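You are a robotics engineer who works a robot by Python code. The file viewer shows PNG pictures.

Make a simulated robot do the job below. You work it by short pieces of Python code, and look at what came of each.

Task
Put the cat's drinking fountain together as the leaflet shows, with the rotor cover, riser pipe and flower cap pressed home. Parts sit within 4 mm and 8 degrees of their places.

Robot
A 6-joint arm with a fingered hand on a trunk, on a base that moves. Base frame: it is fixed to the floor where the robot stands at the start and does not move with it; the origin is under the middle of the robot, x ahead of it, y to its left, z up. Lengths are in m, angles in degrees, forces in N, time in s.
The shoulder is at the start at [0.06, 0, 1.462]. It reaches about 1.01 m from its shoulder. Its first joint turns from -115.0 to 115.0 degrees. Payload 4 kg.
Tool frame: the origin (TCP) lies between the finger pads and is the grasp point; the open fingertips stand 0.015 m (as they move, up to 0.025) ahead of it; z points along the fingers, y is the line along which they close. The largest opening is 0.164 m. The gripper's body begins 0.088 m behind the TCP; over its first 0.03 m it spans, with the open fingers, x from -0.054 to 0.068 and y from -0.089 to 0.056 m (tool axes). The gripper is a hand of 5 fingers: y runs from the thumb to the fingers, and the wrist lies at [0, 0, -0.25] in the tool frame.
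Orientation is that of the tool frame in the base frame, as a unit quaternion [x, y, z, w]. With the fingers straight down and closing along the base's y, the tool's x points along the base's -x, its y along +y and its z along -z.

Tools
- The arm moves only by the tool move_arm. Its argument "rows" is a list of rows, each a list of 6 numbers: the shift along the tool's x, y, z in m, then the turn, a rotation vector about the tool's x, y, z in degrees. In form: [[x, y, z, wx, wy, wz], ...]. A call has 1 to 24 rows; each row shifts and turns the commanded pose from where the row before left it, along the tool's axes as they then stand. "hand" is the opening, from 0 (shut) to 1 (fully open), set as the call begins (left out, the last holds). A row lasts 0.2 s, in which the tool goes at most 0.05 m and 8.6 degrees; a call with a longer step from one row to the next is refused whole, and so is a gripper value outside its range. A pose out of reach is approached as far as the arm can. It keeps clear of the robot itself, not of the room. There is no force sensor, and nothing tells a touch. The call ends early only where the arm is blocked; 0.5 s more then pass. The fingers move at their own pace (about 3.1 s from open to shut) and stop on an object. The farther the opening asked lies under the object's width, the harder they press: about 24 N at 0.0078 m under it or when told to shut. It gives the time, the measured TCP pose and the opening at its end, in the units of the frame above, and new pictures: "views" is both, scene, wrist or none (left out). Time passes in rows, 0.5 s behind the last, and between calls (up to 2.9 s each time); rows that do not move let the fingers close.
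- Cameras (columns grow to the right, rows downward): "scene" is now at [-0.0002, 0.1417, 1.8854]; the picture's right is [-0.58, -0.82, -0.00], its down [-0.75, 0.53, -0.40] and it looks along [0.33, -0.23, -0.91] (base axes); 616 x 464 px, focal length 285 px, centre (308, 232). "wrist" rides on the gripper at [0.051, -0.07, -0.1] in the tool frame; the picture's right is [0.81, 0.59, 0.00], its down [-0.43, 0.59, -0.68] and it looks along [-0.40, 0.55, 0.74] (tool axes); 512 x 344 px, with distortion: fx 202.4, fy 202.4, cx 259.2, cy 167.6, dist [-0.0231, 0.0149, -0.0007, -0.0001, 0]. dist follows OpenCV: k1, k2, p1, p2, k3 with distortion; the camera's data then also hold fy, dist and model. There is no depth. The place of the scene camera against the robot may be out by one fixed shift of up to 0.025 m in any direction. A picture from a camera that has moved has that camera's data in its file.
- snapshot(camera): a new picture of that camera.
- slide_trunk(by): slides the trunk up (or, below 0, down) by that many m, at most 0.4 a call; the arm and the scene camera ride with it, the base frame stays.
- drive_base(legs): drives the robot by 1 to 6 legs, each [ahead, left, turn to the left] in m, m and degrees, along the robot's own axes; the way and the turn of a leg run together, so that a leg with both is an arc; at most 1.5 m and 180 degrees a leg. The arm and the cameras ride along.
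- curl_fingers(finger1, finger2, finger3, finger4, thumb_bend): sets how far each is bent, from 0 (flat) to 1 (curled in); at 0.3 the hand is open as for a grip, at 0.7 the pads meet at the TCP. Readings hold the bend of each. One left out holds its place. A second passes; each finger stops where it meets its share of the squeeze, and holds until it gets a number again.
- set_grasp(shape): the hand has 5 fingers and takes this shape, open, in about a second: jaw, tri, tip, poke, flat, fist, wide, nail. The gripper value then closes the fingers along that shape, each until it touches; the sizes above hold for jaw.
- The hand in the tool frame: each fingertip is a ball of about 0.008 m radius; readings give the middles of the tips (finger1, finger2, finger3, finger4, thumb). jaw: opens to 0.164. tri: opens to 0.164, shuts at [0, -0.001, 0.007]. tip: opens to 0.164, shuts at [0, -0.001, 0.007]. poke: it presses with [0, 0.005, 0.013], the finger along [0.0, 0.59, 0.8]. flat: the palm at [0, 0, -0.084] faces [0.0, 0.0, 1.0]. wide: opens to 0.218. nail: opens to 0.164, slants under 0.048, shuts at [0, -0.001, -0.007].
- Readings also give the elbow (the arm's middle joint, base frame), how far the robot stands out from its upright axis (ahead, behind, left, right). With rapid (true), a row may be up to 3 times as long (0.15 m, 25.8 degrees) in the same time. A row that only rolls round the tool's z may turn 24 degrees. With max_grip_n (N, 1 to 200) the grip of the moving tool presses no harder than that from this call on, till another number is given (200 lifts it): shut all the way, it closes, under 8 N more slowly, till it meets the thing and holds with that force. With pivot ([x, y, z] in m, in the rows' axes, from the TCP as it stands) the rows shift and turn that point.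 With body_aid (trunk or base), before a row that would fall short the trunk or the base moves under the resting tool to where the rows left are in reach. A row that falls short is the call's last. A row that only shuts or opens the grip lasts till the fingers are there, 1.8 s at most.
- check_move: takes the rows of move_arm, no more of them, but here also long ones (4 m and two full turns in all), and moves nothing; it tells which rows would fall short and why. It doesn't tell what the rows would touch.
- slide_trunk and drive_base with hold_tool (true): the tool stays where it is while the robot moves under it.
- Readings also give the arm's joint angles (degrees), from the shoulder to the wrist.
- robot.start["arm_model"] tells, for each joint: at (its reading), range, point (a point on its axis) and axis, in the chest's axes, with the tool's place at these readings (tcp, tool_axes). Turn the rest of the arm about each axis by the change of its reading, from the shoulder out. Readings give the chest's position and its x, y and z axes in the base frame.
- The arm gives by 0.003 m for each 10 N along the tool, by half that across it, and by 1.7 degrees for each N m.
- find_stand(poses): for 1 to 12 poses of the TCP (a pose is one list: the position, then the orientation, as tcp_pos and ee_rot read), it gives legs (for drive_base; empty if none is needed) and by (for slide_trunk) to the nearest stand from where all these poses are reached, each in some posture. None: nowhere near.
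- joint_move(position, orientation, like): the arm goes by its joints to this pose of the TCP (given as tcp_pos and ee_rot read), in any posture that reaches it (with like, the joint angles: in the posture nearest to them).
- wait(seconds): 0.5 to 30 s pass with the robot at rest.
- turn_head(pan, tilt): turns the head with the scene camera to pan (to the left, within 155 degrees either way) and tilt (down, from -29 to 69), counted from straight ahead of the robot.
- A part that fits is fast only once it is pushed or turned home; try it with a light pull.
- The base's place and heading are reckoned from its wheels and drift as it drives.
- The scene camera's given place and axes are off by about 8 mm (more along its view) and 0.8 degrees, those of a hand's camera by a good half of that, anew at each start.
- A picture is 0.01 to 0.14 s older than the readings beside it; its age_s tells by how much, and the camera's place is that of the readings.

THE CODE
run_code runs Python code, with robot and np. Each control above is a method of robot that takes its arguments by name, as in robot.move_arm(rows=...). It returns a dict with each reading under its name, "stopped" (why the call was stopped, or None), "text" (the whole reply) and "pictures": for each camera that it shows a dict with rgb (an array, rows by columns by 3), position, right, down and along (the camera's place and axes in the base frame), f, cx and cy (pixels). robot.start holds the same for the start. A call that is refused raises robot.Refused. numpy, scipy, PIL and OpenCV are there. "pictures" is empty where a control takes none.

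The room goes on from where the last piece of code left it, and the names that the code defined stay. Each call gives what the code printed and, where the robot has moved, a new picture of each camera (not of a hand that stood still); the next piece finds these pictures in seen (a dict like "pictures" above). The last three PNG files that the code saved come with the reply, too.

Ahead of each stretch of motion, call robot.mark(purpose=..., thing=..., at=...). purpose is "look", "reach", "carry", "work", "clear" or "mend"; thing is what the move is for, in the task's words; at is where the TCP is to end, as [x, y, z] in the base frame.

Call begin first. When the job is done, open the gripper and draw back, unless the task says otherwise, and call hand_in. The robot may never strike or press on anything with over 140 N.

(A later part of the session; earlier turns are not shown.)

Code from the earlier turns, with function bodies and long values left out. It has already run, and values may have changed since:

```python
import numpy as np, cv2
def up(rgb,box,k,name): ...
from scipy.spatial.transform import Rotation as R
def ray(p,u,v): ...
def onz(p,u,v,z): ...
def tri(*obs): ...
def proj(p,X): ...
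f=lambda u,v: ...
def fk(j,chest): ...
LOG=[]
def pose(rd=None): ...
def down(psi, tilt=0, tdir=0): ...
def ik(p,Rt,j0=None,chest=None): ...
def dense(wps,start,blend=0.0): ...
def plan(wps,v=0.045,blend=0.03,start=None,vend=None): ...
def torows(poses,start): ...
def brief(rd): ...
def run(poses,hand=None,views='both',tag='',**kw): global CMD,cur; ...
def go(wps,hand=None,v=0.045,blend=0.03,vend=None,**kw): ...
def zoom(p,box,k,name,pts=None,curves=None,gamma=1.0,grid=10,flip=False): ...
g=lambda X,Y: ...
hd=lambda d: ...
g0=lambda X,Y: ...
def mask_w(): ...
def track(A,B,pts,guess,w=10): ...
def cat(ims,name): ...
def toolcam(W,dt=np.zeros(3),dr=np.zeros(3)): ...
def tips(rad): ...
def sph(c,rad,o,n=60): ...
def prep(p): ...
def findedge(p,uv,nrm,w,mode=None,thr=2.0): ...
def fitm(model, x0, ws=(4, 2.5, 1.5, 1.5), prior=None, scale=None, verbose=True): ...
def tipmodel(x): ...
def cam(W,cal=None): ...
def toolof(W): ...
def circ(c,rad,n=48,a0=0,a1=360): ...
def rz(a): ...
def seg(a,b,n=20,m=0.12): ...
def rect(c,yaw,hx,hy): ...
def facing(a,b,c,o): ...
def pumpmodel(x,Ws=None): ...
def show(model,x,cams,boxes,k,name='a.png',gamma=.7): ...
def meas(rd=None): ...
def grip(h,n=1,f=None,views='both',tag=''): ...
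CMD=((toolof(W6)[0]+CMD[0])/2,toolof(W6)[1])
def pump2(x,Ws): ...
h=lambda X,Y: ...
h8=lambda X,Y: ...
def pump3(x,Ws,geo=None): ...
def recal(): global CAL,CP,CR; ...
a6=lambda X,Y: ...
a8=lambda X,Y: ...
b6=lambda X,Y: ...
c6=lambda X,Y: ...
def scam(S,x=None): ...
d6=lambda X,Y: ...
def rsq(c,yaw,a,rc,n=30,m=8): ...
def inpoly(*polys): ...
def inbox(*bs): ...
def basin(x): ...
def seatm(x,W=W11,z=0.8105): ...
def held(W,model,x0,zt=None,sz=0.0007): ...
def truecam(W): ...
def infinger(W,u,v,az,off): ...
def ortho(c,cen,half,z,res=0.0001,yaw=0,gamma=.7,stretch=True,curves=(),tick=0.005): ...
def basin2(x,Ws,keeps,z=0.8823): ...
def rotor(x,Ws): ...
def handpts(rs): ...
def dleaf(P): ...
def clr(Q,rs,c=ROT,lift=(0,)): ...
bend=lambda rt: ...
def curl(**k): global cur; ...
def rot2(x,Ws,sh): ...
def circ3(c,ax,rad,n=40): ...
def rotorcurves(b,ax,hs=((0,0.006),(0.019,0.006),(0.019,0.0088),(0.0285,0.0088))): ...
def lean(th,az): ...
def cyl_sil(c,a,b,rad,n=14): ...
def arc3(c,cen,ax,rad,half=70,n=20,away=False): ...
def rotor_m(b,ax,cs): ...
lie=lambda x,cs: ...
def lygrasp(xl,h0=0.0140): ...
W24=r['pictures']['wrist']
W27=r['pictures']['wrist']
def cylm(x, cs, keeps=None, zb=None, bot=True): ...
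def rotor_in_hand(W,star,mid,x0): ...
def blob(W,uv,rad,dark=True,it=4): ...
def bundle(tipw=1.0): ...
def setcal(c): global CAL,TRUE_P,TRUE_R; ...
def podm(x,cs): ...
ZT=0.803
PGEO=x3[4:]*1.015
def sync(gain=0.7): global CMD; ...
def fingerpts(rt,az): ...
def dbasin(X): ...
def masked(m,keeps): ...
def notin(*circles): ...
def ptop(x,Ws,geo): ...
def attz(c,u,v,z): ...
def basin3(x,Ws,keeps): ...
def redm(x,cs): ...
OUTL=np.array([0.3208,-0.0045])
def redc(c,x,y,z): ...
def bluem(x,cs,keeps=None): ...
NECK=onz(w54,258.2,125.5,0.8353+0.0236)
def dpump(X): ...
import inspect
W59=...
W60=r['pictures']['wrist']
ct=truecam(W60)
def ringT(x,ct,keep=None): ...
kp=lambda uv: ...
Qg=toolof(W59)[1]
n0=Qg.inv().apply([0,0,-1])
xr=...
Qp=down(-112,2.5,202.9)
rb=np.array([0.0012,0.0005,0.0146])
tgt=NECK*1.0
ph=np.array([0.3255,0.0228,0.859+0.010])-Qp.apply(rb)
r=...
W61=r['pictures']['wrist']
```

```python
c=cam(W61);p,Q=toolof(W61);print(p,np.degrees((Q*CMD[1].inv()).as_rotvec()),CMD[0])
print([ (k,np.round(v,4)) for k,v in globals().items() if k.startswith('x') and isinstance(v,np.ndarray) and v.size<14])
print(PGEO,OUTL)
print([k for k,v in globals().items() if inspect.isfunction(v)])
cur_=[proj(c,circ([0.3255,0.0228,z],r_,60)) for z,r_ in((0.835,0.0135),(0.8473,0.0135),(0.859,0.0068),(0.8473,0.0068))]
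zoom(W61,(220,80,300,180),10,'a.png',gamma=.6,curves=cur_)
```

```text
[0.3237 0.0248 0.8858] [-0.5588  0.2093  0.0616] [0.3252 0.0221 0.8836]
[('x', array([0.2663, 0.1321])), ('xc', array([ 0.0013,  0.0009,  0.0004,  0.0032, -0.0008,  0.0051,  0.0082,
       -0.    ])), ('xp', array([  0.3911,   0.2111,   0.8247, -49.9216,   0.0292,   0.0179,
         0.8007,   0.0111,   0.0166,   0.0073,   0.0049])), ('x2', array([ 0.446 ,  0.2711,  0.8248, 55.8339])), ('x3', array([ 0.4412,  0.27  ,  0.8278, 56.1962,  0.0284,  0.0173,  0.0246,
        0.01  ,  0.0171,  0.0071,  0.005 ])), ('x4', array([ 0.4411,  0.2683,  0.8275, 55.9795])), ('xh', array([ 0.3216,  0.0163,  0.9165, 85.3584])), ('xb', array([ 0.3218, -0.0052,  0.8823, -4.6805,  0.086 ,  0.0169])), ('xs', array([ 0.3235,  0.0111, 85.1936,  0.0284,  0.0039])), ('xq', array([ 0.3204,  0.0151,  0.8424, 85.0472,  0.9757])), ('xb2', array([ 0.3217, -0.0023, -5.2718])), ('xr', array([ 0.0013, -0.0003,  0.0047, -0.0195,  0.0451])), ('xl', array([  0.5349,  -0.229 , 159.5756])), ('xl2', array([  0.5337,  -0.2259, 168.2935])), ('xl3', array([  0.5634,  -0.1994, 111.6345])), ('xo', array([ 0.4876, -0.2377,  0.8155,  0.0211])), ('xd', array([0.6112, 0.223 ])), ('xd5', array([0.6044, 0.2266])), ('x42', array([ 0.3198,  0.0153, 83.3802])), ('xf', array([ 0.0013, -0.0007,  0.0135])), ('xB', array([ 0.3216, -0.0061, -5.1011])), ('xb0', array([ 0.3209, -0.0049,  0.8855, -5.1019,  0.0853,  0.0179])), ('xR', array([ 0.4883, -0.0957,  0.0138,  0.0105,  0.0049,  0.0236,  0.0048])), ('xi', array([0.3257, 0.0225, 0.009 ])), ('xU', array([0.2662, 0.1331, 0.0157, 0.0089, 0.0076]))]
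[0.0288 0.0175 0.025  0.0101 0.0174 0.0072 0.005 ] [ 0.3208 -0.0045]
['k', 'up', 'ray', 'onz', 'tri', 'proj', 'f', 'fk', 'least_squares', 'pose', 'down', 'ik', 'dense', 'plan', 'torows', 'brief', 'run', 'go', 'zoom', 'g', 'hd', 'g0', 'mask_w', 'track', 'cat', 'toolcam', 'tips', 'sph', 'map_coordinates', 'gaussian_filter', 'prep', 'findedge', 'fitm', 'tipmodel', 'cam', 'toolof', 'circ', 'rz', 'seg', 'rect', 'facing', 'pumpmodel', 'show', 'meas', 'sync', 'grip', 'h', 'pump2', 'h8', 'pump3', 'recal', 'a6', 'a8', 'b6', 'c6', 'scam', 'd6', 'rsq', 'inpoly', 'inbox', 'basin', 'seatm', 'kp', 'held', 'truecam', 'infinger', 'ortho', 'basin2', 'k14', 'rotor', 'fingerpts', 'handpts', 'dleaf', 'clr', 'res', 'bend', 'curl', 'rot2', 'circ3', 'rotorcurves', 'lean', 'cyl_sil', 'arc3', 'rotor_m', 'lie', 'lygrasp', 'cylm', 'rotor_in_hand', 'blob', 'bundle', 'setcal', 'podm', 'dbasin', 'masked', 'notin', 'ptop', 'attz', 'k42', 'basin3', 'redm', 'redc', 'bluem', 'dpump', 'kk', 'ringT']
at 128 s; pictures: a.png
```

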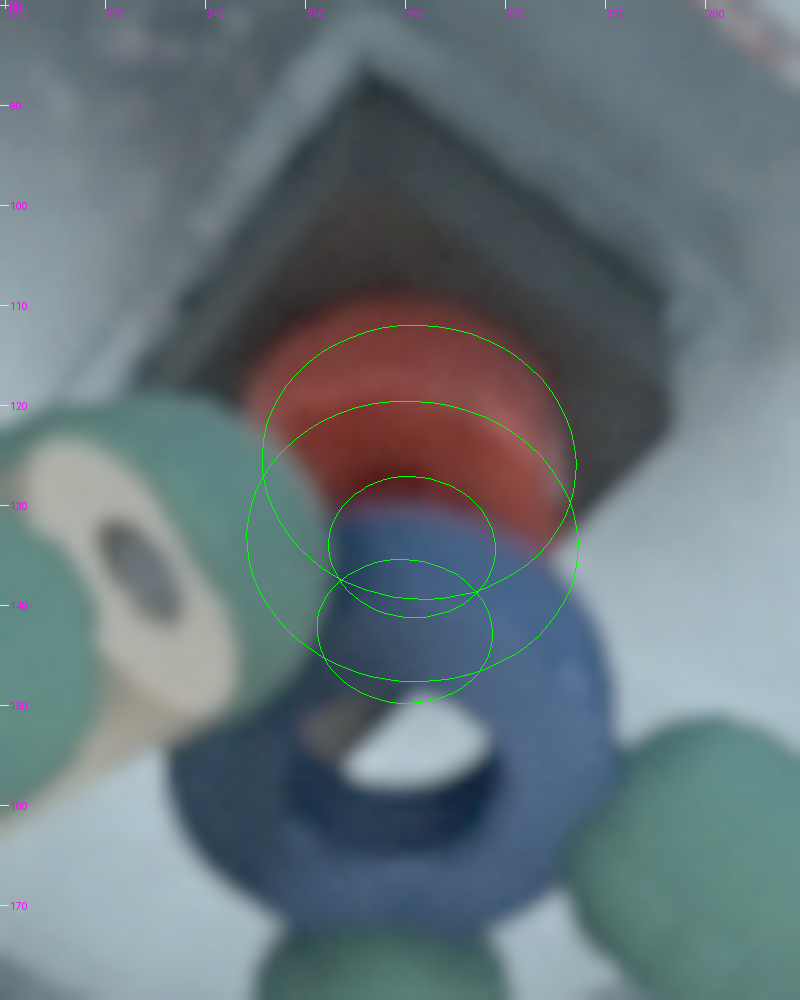

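```python
a=hd(c['position']-[0.3255,0.0228,0])
def redv(x,c,zb=0.835):
    a=hd(c['position']-[x[0],x[1],0])
    k=lambda uv:(uv[:,0]>245)&(uv[:,1]<131)
    return [(c,circ([x[0],x[1],zb],0.0138,50,a-75,a+85),None,k),(c,circ([x[0],x[1],zb+0.0105],0.0138,40,a-55,a+75),None,k)]
x1=fitm(lambda x:redv(x,c)[:1],[0.3245,0.0235],ws=(3,2,1.5))
x1b=fitm(lambda x:redv(x,c,x[2])[:1],[0.3245,0.0235,0.835],ws=(3,2,1.5))
ct=truecam(W61)
xr2=fitm(lambda x:ringT([x[0],x[1],x[2],xr[3],xr[4]],ct,kp),xr[:3],ws=(2.5,1.5,1.5))
# ring in calibrated base frame using same camera
def tool2base(W,P):
    c=cam(W);ct=truecam(W)
    Mt=np.stack([ct['right'],ct['down'],ct['along']],1);Mb=np.stack([c['right'],c['down'],c['along']],1)
    return c['position']+(np.array(P)-ct['position'])@Mt@Mb.T
nn=R.from_rotvec([xr[3],xr[4],0]).apply([0,0,1])
print('ring top/bottom',tool2base(W61,xr2),tool2base(W61,xr2+nn*0.0089))
ray_=xr2-ct['position'];alt=ct['position']+ray_*(0.0068-ct['position'][2])/ray_[2]
print('alt',alt,tool2base(W61,alt+nn*0.0089))
cat([zoom(W61,(220,80,300,180),8,None,gamma=.6,curves=[proj(c,P) for _,P,_,_ in redv(x1,c)]+[proj(ct,P) for _,P,_,_ in ringT(np.r_[xr2,xr[3:]],ct)])],'a.png')
```

```text
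fit [0.3233 0.0231] n 44 med res px 0.09
fit [0.3243 0.0211 0.8304] n 45 med res px 0.06
fit [ 0.0015 -0.0003  0.0045] n 91 med res px 0.2
ring top/bottom [0.3238 0.0262 0.8813] [0.3237 0.0262 0.8724]
alt [0.0003 0.0013 0.0068] [0.3246 0.0245 0.87  ]
at 128 s; pictures: a.png
```

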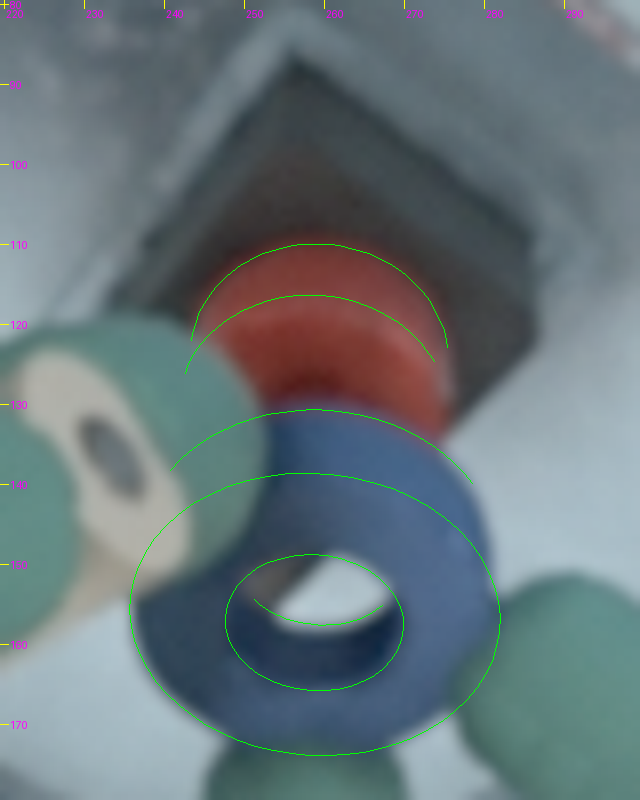

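```python
ringtop=ct['position']+ray_*(0.0056-ct['position'][2])/ray_[2]
rbot=tool2base(W61,ringtop+nn*0.0089);print(rbot)
d=np.array([x1[0]-rbot[0],x1[1]-rbot[1],0.861-rbot[2]]);print(d)
r=run([(CMD[0]+d*[0.7,0.7,0.45],CMD[1]),(CMD[0]+d*[1,1,0.85],CMD[1]),(CMD[0]+d,CMD[1])],views='wrist',tag='ring near')
W62=r['pictures']['wrist'];c=cam(W62)
x1=fitm(lambda x:redv(x,c)[:1],x1,ws=(3,2,1.5))
print(tool2base(W62,ringtop+nn*0.0089))
cat([zoom(W62,(220,80,300,180),8,None,gamma=.6,curves=[proj(c,P) for _,P,_,_ in redv(x1,c)]+[proj(c,circ([x1[0],x1[1],0.859],0.0068))]),zoom(W62,(220,80,300,180),8,None,gamma=.6)],'a.png')
```

```text
[0.3242 0.0254 0.8712]
[-0.0009 -0.0023 -0.0102]
t 128.6 tcp [0.3243 0.0221 0.8753] err mm [-0.   2.2  1.9] rot err [-0.6  0.2 -0.1] w 0.0264 j [-23.4, 42.9, 0.0, 138.5, -15.3, 1.4, 60.6] chest z 1.2982 stopped None
fit [0.3237 0.0232] n 45 med res px 0.09
[0.324  0.0228 0.8608]
at 129 s; pictures: scene, wrist, a.png
```

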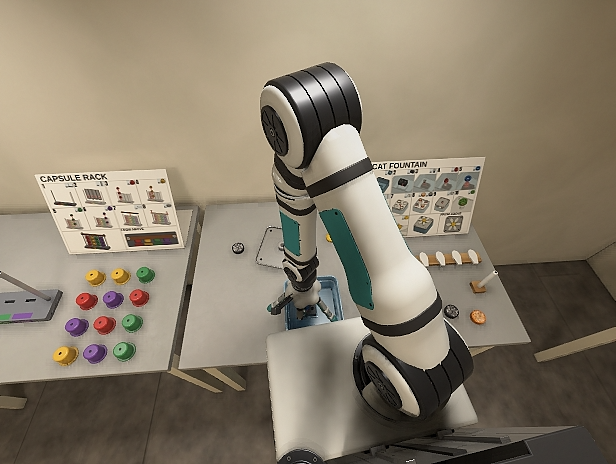

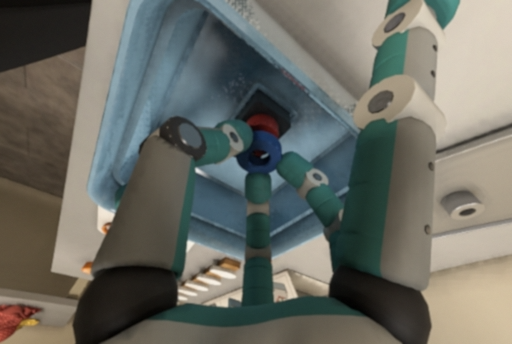

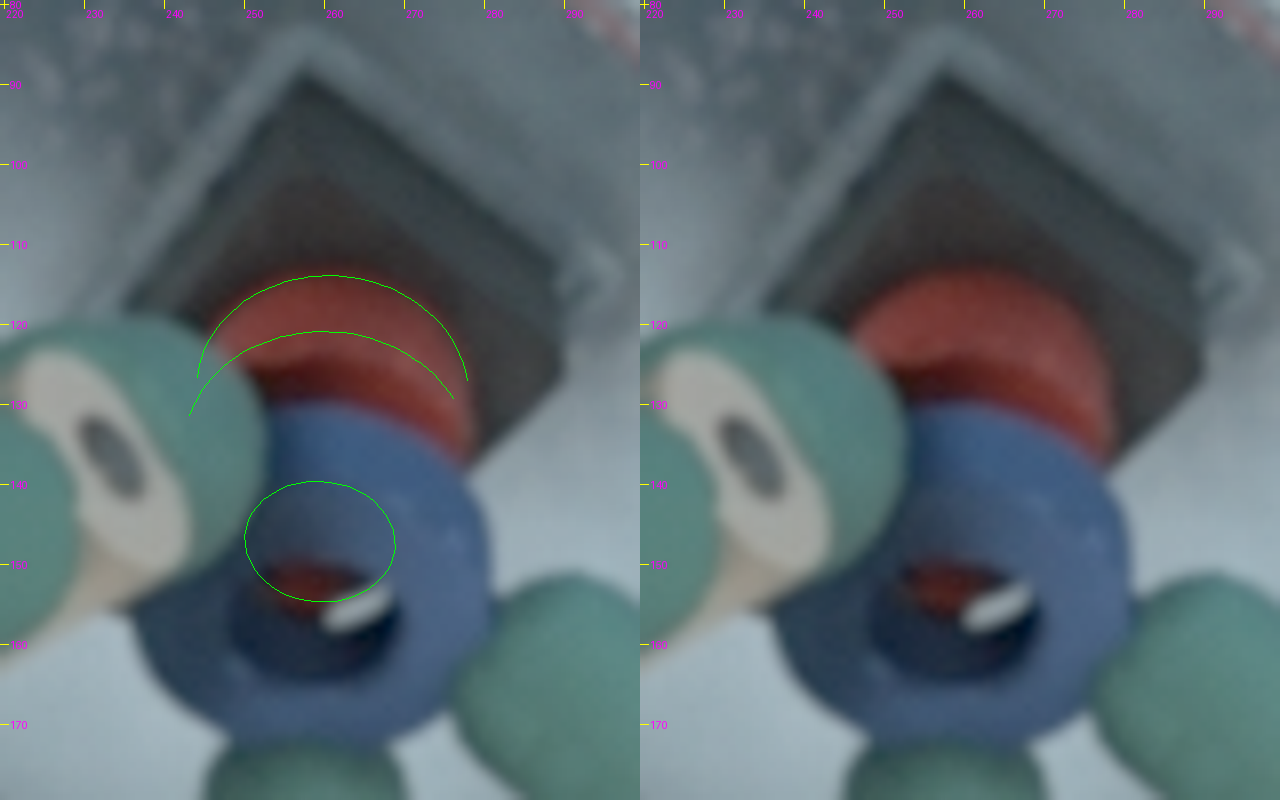

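```python
r=run([(CMD[0]+[-0.0002,0.0002,-z],CMD[1]) for z in (0.003,0.0065,0.010,0.0128)],views='wrist',tag='ring on')
W63=r['pictures']['wrist'];c=cam(W63);print(r['fingertips'])
x1=fitm(lambda x:redv(x,c)[:1],x1,ws=(3,2,1.5))
print(tool2base(W63,ringtop+nn*0.0089))
cat([zoom(W63,(220,80,300,180),8,None,gamma=.6,curves=[proj(c,P) for _,P,_,_ in redv(x1,c)]+[proj(c,circ([x1[0],x1[1],0.859],0.0068))]),zoom(W63,(220,80,300,180),8,None,gamma=.6)],'a.png')
```

```text
t 129.8 tcp [0.3233 0.0215 0.864 ] err mm [-0.8  1.4  3.4] rot err [-0.4  0.5 -0. ] w 0.0263 j [-23.3, 45.2, 0.0, 137.4, -23.5, 0.4, 68.8] chest z 1.2983 stopped None
[[0.0989, -0.0329, -0.0004], [0.0119, 0.0175, 0.0064], [-0.0118, 0.0162, 0.0059], [-0.098, -0.0314, 0.001], [-0.0007, -0.0201, 0.0066]]
fit [0.323  0.0221] n 29 med res px 0.07
[0.3232 0.022  0.8482]
at 130 s; pictures: scene, wrist, a.png
```

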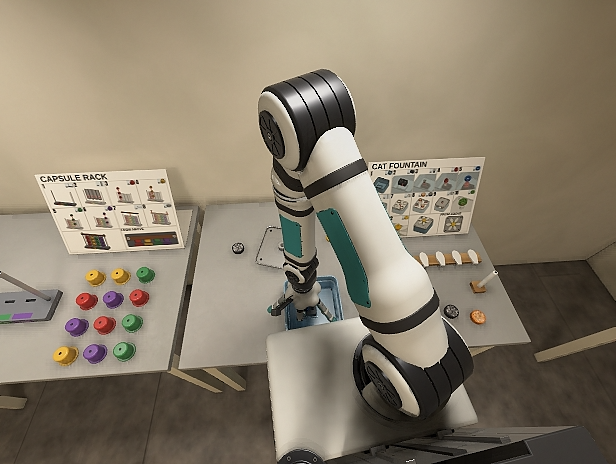

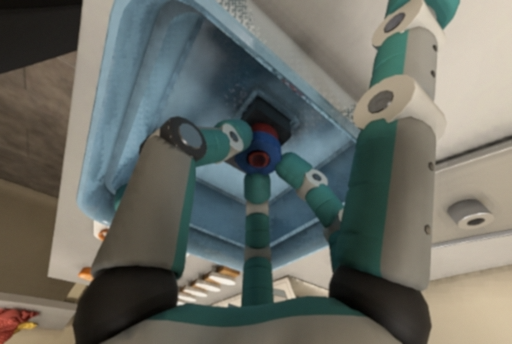

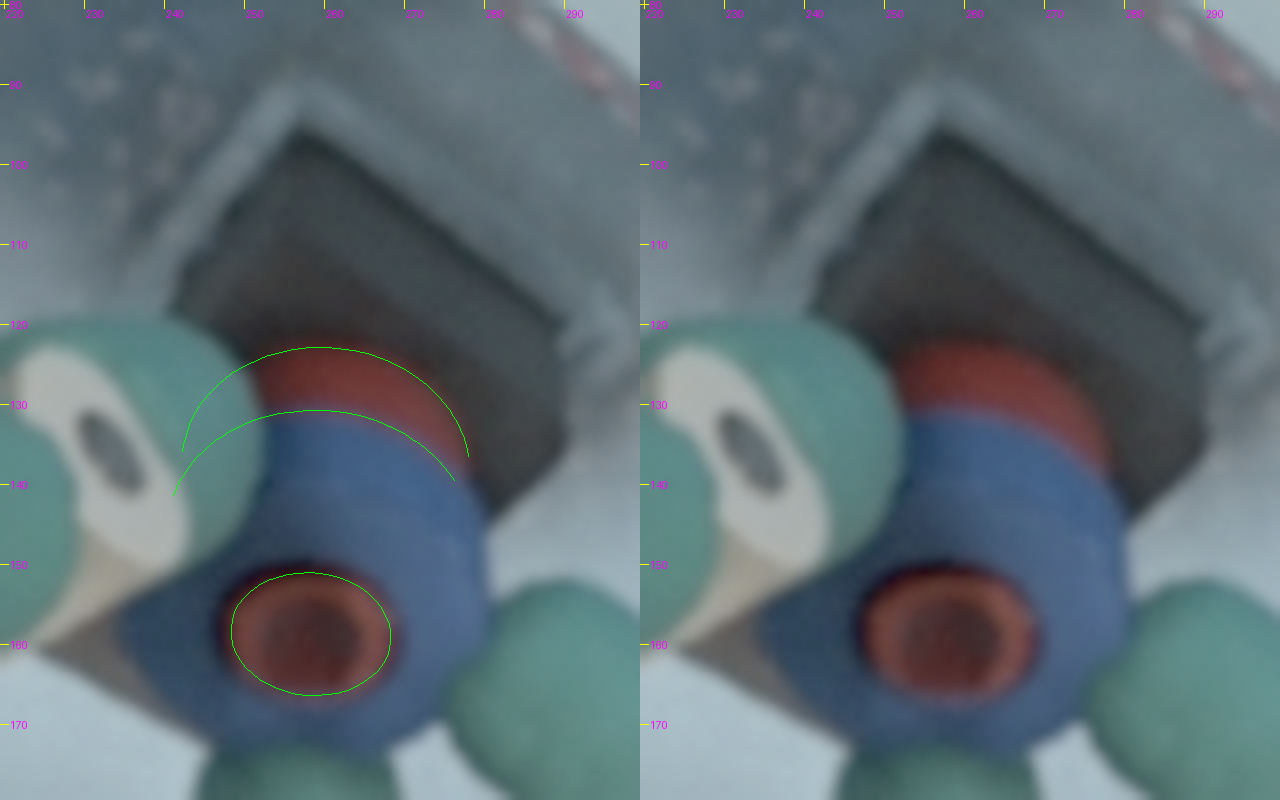

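```python
robot.mark(purpose='clear',thing='blue ring',at=[0.3235,0.0215,0.925])
b=bend(0.033)
curl(finger2=b,finger3=b,thumb_bend=b)
W64=robot.snapshot(camera='wrist')['pictures']['wrist']
r=go([(np.array([CMD[0][0],CMD[0][1],0.925]),CMD[1])],v=0.035,views='both',tag='out of basin')
W65=r['pictures']['wrist'];S9=r['pictures']['scene']
cat([zoom(W64,(200,80,320,200),5,None,gamma=.6),zoom(W65,(200,60,320,180),5,None,gamma=.6)],'a.png')
```

```text
t 131.1 bend [0.17, 0.59, 0.6, 0.18, 0.57] tips r [105.7  31.4  29.3 102.9  34.2] z [0.2 5.9 6.9 1.  6.1]
t 132.3 tcp [0.3243 0.0225 0.9283] err mm [0.2 2.4 3.3] rot err [-0.5  0.5 -0.1] w 0.0851 j [-23.3, 32.3, 0.0, 142.2, -1.3, 8.6, 46.6] chest z 1.2982 stopped None
at 132 s; pictures: scene, wrist, a.png
```

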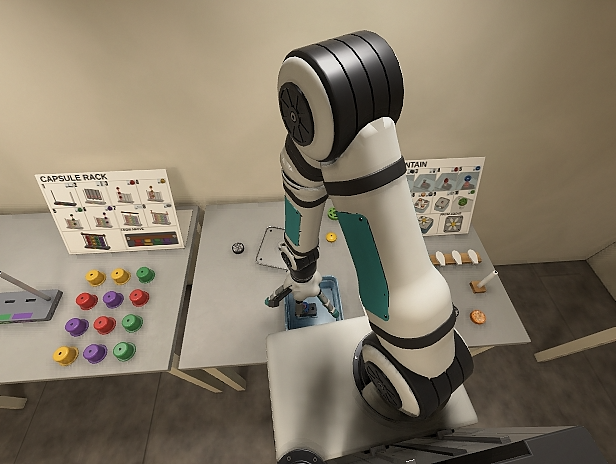

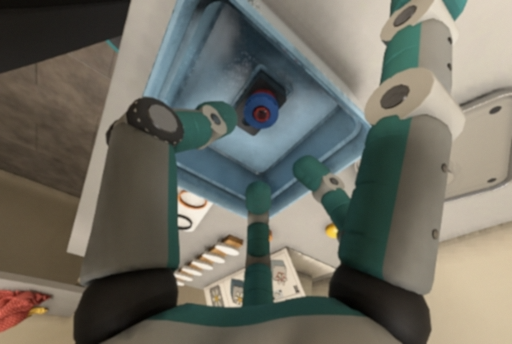

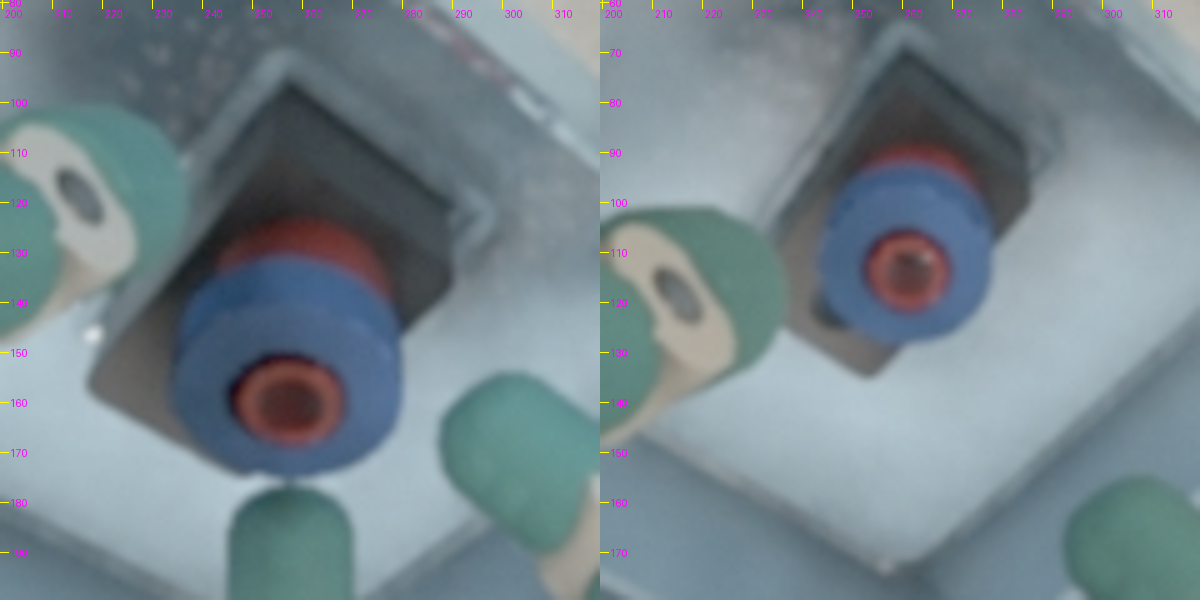

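```python
sc=scam(S9)
im1=zoom(S9,(455,255,515,305),12,None,gamma=.8)
im2=zoom(W65,(225,85,285,145),10,None,gamma=.6,curves=[proj(cam(W65),circ([OUTL[0],OUTL[1],0.835],0.005))])
cat([im1,im2],'a.png')
# which wrist pictures show the pipe
for i in range(0,66):
    W=globals().get('W%d'%i)
    if W is None or i<6: continue
    c=cam(W);P=np.array([[0.30,-0.58,0.81],[0.30,-0.58,0.94]])
    if ((P-c['position'])@c['along']>0.05).all():
        uv=proj(c,P)
        if (uv[:,0]>0).all() and (uv[:,0]<512).all() and (uv[:,1]>0).all() and (uv[:,1]<344).all(): print(i,np.round(uv).tolist(),np.round(c['position'],3))
```

```text
11 [[60.0, 254.0], [2.0, 329.0]] [0.257 0.074 1.016]
24 [[196.0, 258.0], [194.0, 320.0]] [ 0.569 -0.068  0.937]
25 [[196.0, 273.0], [195.0, 341.0]] [ 0.569 -0.071  0.901]
26 [[196.0, 273.0], [195.0, 340.0]] [ 0.57  -0.07   0.902]
27 [[197.0, 262.0], [196.0, 325.0]] [ 0.569 -0.07   0.929]
28 [[197.0, 262.0], [195.0, 325.0]] [ 0.57  -0.07   0.928]
46 [[134.0, 278.0], [107.0, 341.0]] [0.277 0.096 1.006]
54 [[135.0, 277.0], [108.0, 341.0]] [0.28  0.099 1.006]
61 [[136.0, 278.0], [106.0, 342.0]] [0.282 0.105 0.987]
65 [[143.0, 263.0], [116.0, 319.0]] [0.283 0.101 1.027]
at 132 s; pictures: a.png
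```

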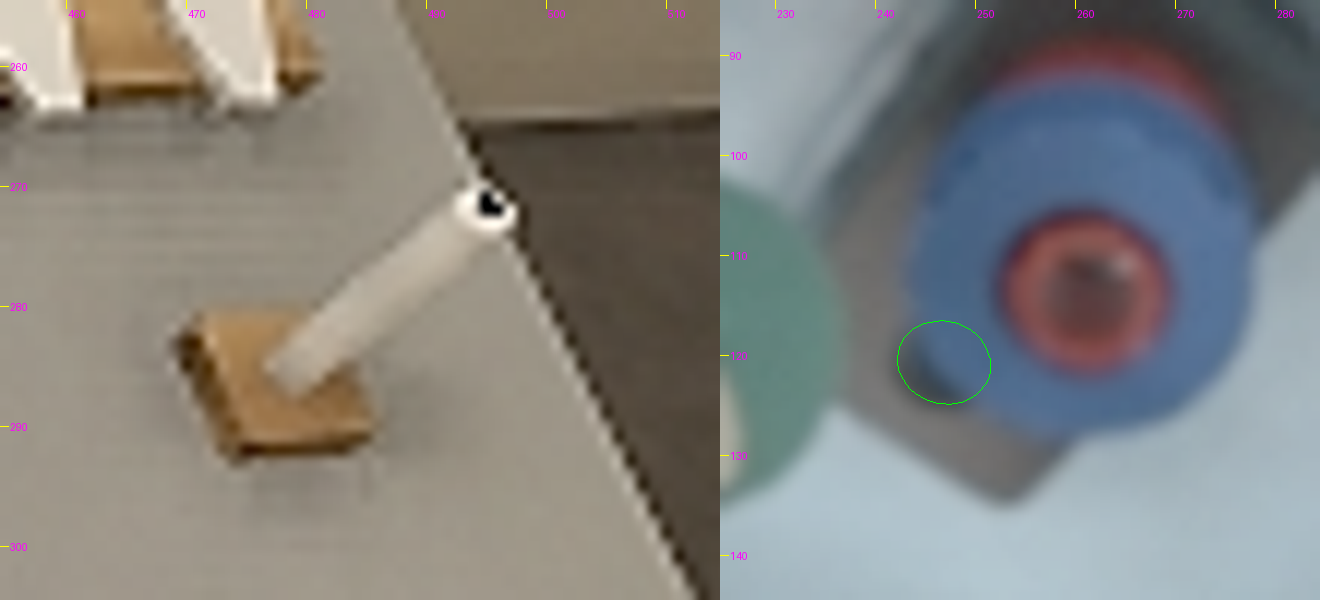

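```python
print(sc['position'],sc['along'])
B=onz(sc,478.3,285.8,ZT+0.012);print(B)
for z in(0.92,0.94,0.96): print(z,onz(sc,495.2,271.6,z))
print('depth',(np.array([0.3,-0.58,0.94])-sc['position'])@sc['along'])
cat([zoom(W24,(160,230,240,344),7,None,gamma=.8),zoom(W27,(160,230,240,344),7,None,gamma=.8)],'a.png')
for k_ in ['S%d'%i for i in range(10)]:
    S=globals().get(k_);s_=scam(S);print(k_,np.round(s_['position'],3),np.round(proj(s_,np.array([[B[0],B[1],0.815],[B[0],B[1],0.94]]))).tolist())
```

```text
[0.023  0.0791 1.728 ] [ 0.5468 -0.1125 -0.8297]
[ 0.3017 -0.5828  0.815 ]
0.92 [ 0.3043 -0.5841  0.92  ]
0.94 [ 0.2974 -0.5677  0.94  ]
0.96 [ 0.2904 -0.5513  0.96  ]
depth 0.879412069093236
S0 [-0.01   0.14   1.875] [[399.0, 185.0], [408.0, 168.0]]
S1 [0.021 0.167 1.814] [[489.0, 291.0], [509.0, 276.0]]
S2 [0.023 0.166 1.814] [[489.0, 291.0], [509.0, 277.0]]
S3 [0.023 0.165 1.814] [[489.0, 291.0], [509.0, 277.0]]
S4 [0.024 0.167 1.814] [[489.0, 291.0], [509.0, 277.0]]
S5 [0.023 0.172 1.814] [[489.0, 291.0], [509.0, 277.0]]
S6 [0.023 0.08  1.729] [[478.0, 286.0], [499.0, 270.0]]
S7 [0.024 0.081 1.728] [[478.0, 286.0], [499.0, 270.0]]
S8 [0.023 0.08  1.729] [[478.0, 286.0], [499.0, 270.0]]
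S9 [0.023 0.079 1.728] [[478.0, 286.0], [499.0, 270.0]]
at 132 s; pictures: a.png
```

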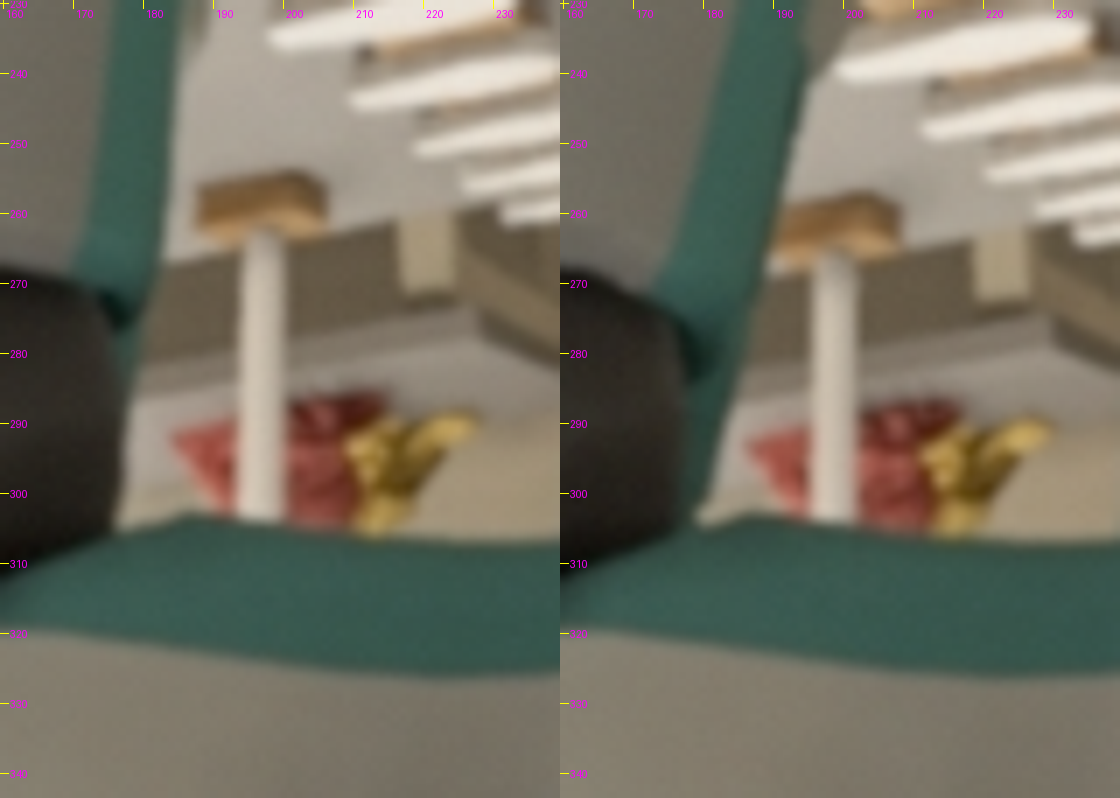

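```python
for t,rd in LOG[-14:]: print(t,rd['width'],rd['shape'],rd['tcp_pos'])
PH=np.array([0.302,-0.583,0.968])
robot.mark(purpose='reach',thing='riser pipe',at=[0.302,-0.583,0.914])
p0,Q0=toolof(W65);p0=0.6*p0+0.4*pose()[0]
cur=robot.slide_trunk(by=0.10);print(cur['tcp_pos'],cur['chest position'])
CMD=(p0+[0,0,0.10],Q0)
Qq=down(-100)
r=go([(np.array([0.38,-0.12,1.02]),down(-108)),(np.array([0.35,-0.42,1.0]),Qq),(PH,Qq)],hand=0.3,v=0.048,blend=0.12,views='both',tag='to pipe')
W66=r['pictures']['wrist'];S10=r['pictures']['scene']
print(toolof(W66)[0],np.degrees((toolof(W66)[1]*Qq.inv()).as_rotvec()))
zoom(W66,(190,40,330,200),6,'a.png',gamma=.8)
```

```text
red on 0.011 tri [0.325, 0.0204, 0.8618]
red press 0.0115 tri [0.3248, 0.0206, 0.8614]
red pull 0.0111 tri [0.3247, 0.0218, 0.8654]
red reseat 0.0111 tri [0.3234, 0.0214, 0.8629]
red placed 0.0742 fingers [0.3242, 0.0207, 0.9059]
blue hover 0.0452 tri [0.2664, 0.1347, 0.859]
down ring 0.0452 tri [0.2676, 0.1349, 0.8202]
corr 0.0452 tri [0.2656, 0.1337, 0.818]
grip ring 0.0271 tri [0.2657, 0.1337, 0.818]
lift ring 0.0266 tri [0.2656, 0.1319, 0.8565]
ring over neck 0.0265 tri [0.3242, 0.0246, 0.8863]
ring near 0.0264 tri [0.3243, 0.0221, 0.8753]
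ring on 0.0263 tri [0.3233, 0.0215, 0.864]
out of basin 0.0851 fingers [0.3243, 0.0225, 0.9283]
[0.3243, 0.0211, 1.0273] [0.0017, -0.0886, 1.3967]
t 138.1 tcp [ 0.2999 -0.5816  0.9692] err mm [-2.1  1.4  1.2] rot err [ 0.   0.2 -0.2] w 0.0487 j [63.9, 57.1, 0.0, 94.5, -0.3, 28.5, -53.4] chest z 1.3978 stopped None
[ 0.2985 -0.5816  0.9675] [ 0.0049  0.1278 -0.2122]
at 138 s; pictures: scene, wrist, a.png
```

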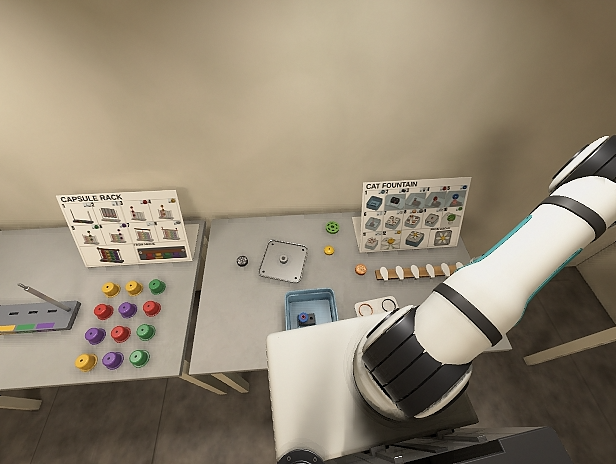

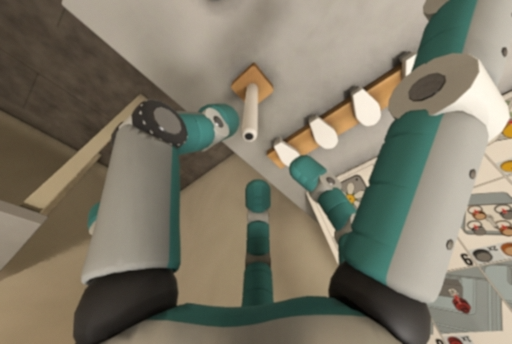

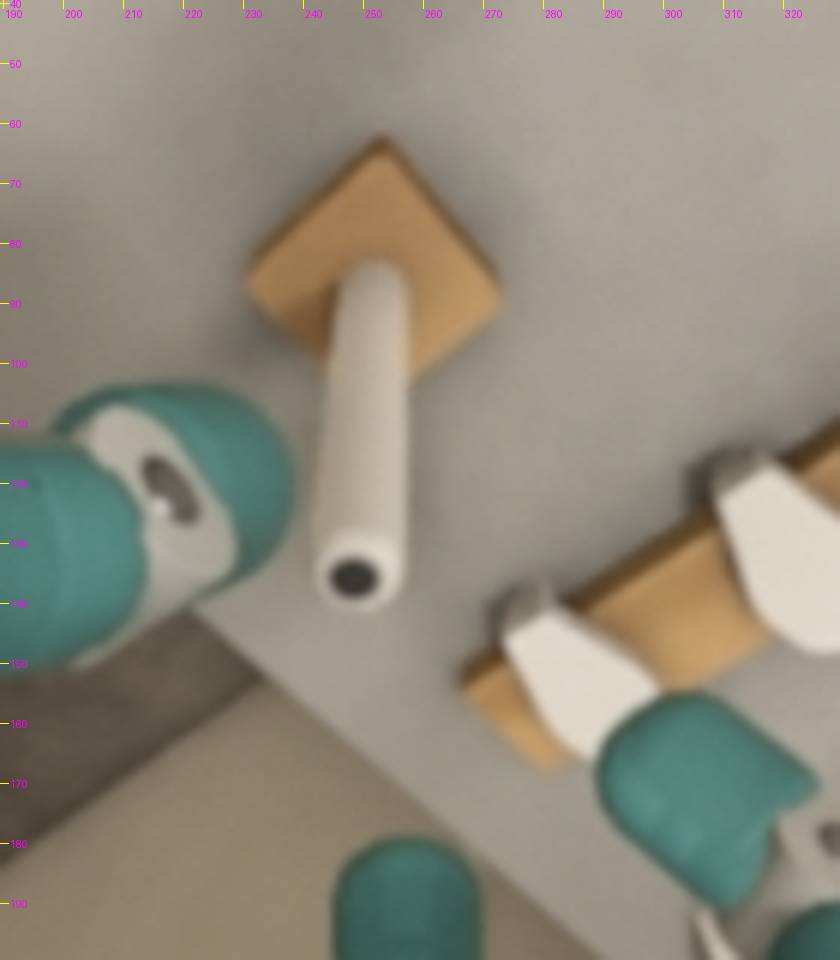

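```python
c=cam(W66)
def vsil(c,x,y,z0,z1,r_,n=30,top=None):
    a=np.radians(hd(c['position']-[x,y,0]));D=np.hypot(c['position'][0]-x,c['position'][1]-y);b=np.arccos(r_/D)
    tx,ty=(x,y) if top is None else top
    return [seg(np.array([x+r_*np.cos(a+s*b),y+r_*np.sin(a+s*b),z0]),np.array([tx+r_*np.cos(a+s*b),ty+r_*np.sin(a+s*b),z1])) for s in(1,-1)]
def pipem(x,cs,keeps=None):
    cx,cy,zt,r1,r2,hh,hs,yaw=x[:8];tx,ty=(cx,cy) if len(x)==8 else x[8:];out=[]
    for i,c in enumerate(cs):
        k=None if keeps is None else keeps[i];a=hd(c['position']-[cx,cy,0])
        t=rect(np.array([cx,cy,ZT+hh]),yaw,hs,hs);b=rect([cx,cy,ZT],yaw,hs,hs)
        for j in range(4):
            m=(t[j]+t[(j+1)%4])/2;n_=(m-[cx,cy,ZT+hh]);n_/=np.linalg.norm(n_)
            if n_@(c['position']-m)>0.01: out.append((c,seg(b[j],b[(j+1)%4]),None,k))
            out.append((c,seg(t[j],t[(j+1)%4]),None,k))
        out+=[(c,P,None,k) for P in vsil(c,cx,cy,ZT+hh,zt,r1,top=(tx,ty))]
        out+=[(c,circ([tx,ty,zt],r1,40),None,k),(c,circ([tx,ty,zt],r2,30),None,k),(c,circ([cx,cy,ZT+hh],r1,14,a-60,a+60),None,k)]
    return out
cor=[onz(c,u,v,ZT+0.012) for u,v in((253,65),(273,89.5),(230.5,87))];print(cor)
ce=(cor[1]+cor[2])/2;print(ce,hd(cor[1]-cor[0]),np.linalg.norm(cor[1]-cor[0]))
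for z in(0.915,0.92,0.925,0.93):print(z,onz(c,248.6,135.7,z))
x0=[ce[0],ce[1],0.921,0.007,0.004,0.012,0.02,hd(cor[1]-cor[0])]
xP=fitm(lambda x:pipem(x,[c]),x0,ws=(3,2,1.5,1.5))
xP2=fitm(lambda x:pipem(x,[c]),np.r_[xP,xP[:2]],ws=(1.5,1.5),prior=lambda x:np.array([(x[2]-xP[2])*3000]))
show(lambda x:pipem(x,[c]),xP,[c],[(215,50,290,150)],9)
```

```text
[array([ 0.2815, -0.573 ,  0.815 ]), array([ 0.3192, -0.577 ,  0.815 ]), array([ 0.2783, -0.6113,  0.815 ])]
[ 0.2987 -0.5941  0.815 ] -5.995958954154839 0.03783513002446789
0.915 [ 0.3015 -0.597   0.915 ]
0.92 [ 0.2994 -0.5943  0.92  ]
0.925 [ 0.2974 -0.5917  0.925 ]
0.93 [ 0.2953 -0.589   0.93  ]
fit [ 0.302  -0.5978  0.9134  0.0073  0.0036  0.0003  0.0208 -5.8662] n 238 med res px 0.17
fit [ 0.3018 -0.598   0.9134  0.0073  0.0035  0.0003  0.0207 -6.0224  0.3022
 -0.5976] n 238 med res px 0.14
at 138 s; pictures: a.png
```

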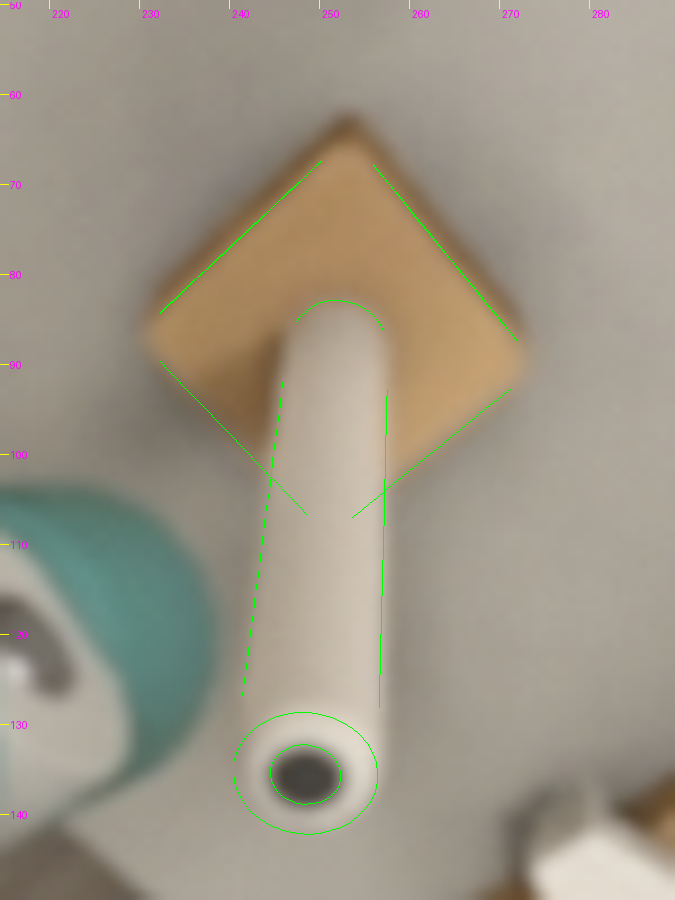

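```python
def pipe2(x,cs,keeps=None,hh=0.0125):
    cx,cy,zt,r1,r2=x[:5];tx,ty=(cx,cy) if len(x)==5 else x[5:];out=[]
    for i,c in enumerate(cs):
        k=None if keeps is None else keeps[i];a=hd(c['position']-[cx,cy,0])
        out+=[(c,P,None,k) for P in vsil(c,cx,cy,ZT+hh,zt,r1,top=(tx,ty))]
        out+=[(c,circ([tx,ty,zt],r1,30,a+70,a+290),None,k),(c,circ([tx,ty,zt],r2,30),None,k),(c,circ([cx,cy,ZT+hh],r1,14,a-60,a+60),None,k)]
    return out
xP=fitm(lambda x:pipe2(x,[c]),[0.2987,-0.5941,0.921,0.007,0.0035],ws=(2,1.5,1.5))
sync()
tg=np.array([xP[0],xP[1],xP[2]-0.009])-Qq.apply([0,-0.0007,0])
r=go([(tg+[0,0,0.025],Qq),(tg,Qq)],hand=0.2,v=0.025,blend=0.02,vend=0.008,views='wrist',tag='pipe down')
W67=r['pictures']['wrist'];c2=cam(W67);print(toolof(W67)[0],np.degrees((toolof(W67)[1]*Qq.inv()).as_rotvec()))
show(lambda x:pipe2(x,[c2]),xP,[c2],[(200,60,320,200)],7)
```

```text
fit [ 0.2996 -0.5945  0.9196  0.007   0.0034] n 108 med res px 0.18
t 139.6 tcp [ 0.3009 -0.5942  0.9113] err mm [0.6 0.5 0.7] rot err [ 0.   0.2 -0.2] w 0.0321 j [64.4, 66.1, 0.0, 86.8, -0.3, 27.1, -53.9] chest z 1.3978 stopped None
[ 0.3006 -0.5947  0.9114] [-0.035   0.2399 -0.3033]
at 140 s; pictures: scene, wrist, a.png
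```

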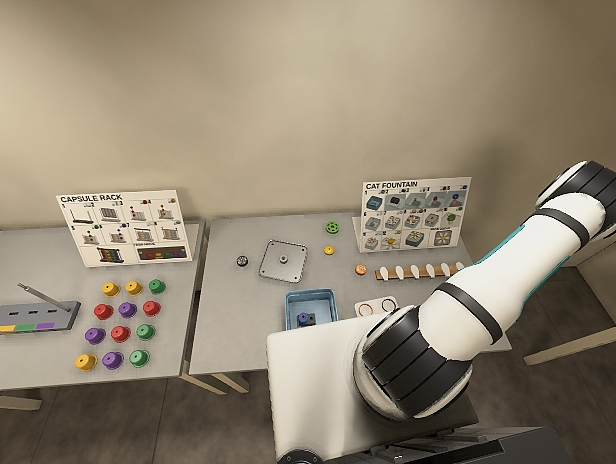

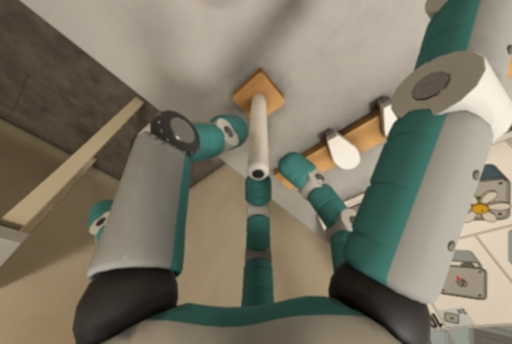

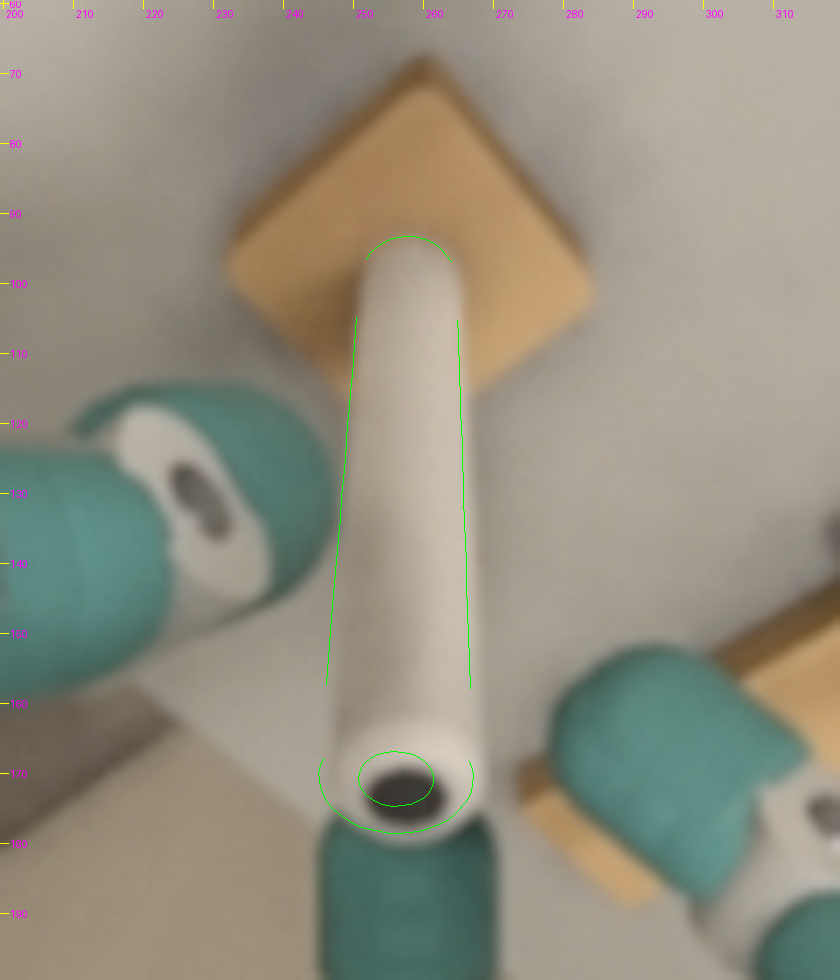

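```python
kq=lambda uv:~((uv[:,0]<250)&(uv[:,1]>118)&(uv[:,1]<145))
xP3=fitm(lambda x:pipe2(x,[c2],[kq]),xP+[0.0005,0.0005,0.001,0,0],ws=(2.5,1.5,1.5))
p,Q=toolof(W67);print(Q.inv().apply(np.array([xP3[0],xP3[1],xP3[2]])-p)*1000)
print(tri((c,248.6,135.7),(c2,257.3,173.2)))
cat([zoom(W67,(235,140,280,190),14,None,gamma=1.5,curves=[proj(c_,P) for c_,P,_,_ in pipe2(xP3,[c2])]),zoom(W67,(235,140,280,190),14,None,gamma=2.5)],'a.png')
```

```text
fit [ 0.3006 -0.5944  0.9209  0.0069  0.0036] n 108 med res px 0.27
[ 0.3421 -0.048  -9.4655]
(array([ 0.2968, -0.5905,  0.9268]), [0.0002, 0.0002])
at 140 s; pictures: a.png
```

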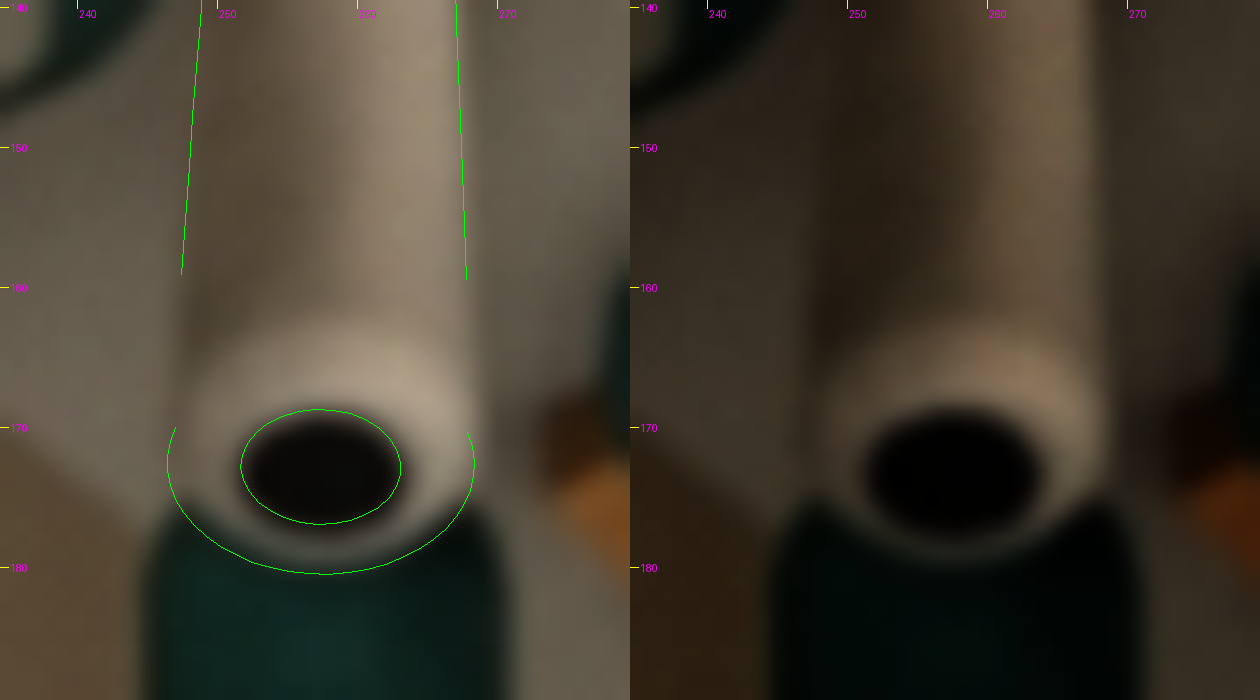

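```python
r=grip(0.02,2,20,views='wrist',tag='grip pipe');W68=r['pictures']['wrist']
robot.mark(purpose='carry',thing='riser pipe',at=[0.3205,-0.0045,0.935])
r=run([(CMD[0]+[0,0,z],CMD[1]) for z in (0.004,0.012,0.025,0.04)],views='wrist',tag='lift pipe')
W69=r['pictures']['wrist'];print(r['fingertips'])
cat([zoom(W68,(215,60,300,200),6,None,gamma=.8),zoom(W69,(215,60,300,200),6,None,gamma=.8)],'a.png')
```

```text
t 141.5 tcp [ 0.3007 -0.5942  0.9114] err mm [0.4 0.5 0.8] rot err [ 0.   0.2 -0.2] w 0.012 j [64.4, 66.1, 0.0, 86.9, -0.2, 27.1, -53.9] chest z 1.3978 stopped None
bend [0.18, 0.68, 0.69, 0.19, 0.67] tips r [104.1  12.9  11.  104.8  12.6] z [0.5 5.6 5.5 0.2 6.3]
t 142.8 tcp [ 0.301  -0.594   0.9519] err mm [0.7 0.7 1.3] rot err [ 0.   0.2 -0.2] w 0.0121 j [64.4, 60.6, 0.0, 90.4, -0.2, 29.1, -53.9] chest z 1.3977 stopped None
[[0.0903, -0.0287, 0.0051], [0.0085, 0.0103, 0.0055], [-0.0068, 0.0087, 0.0055], [-0.0888, -0.0294, 0.0054], [0.0001, -0.0126, 0.0063]]
at 143 s; pictures: scene, wrist, a.png
```

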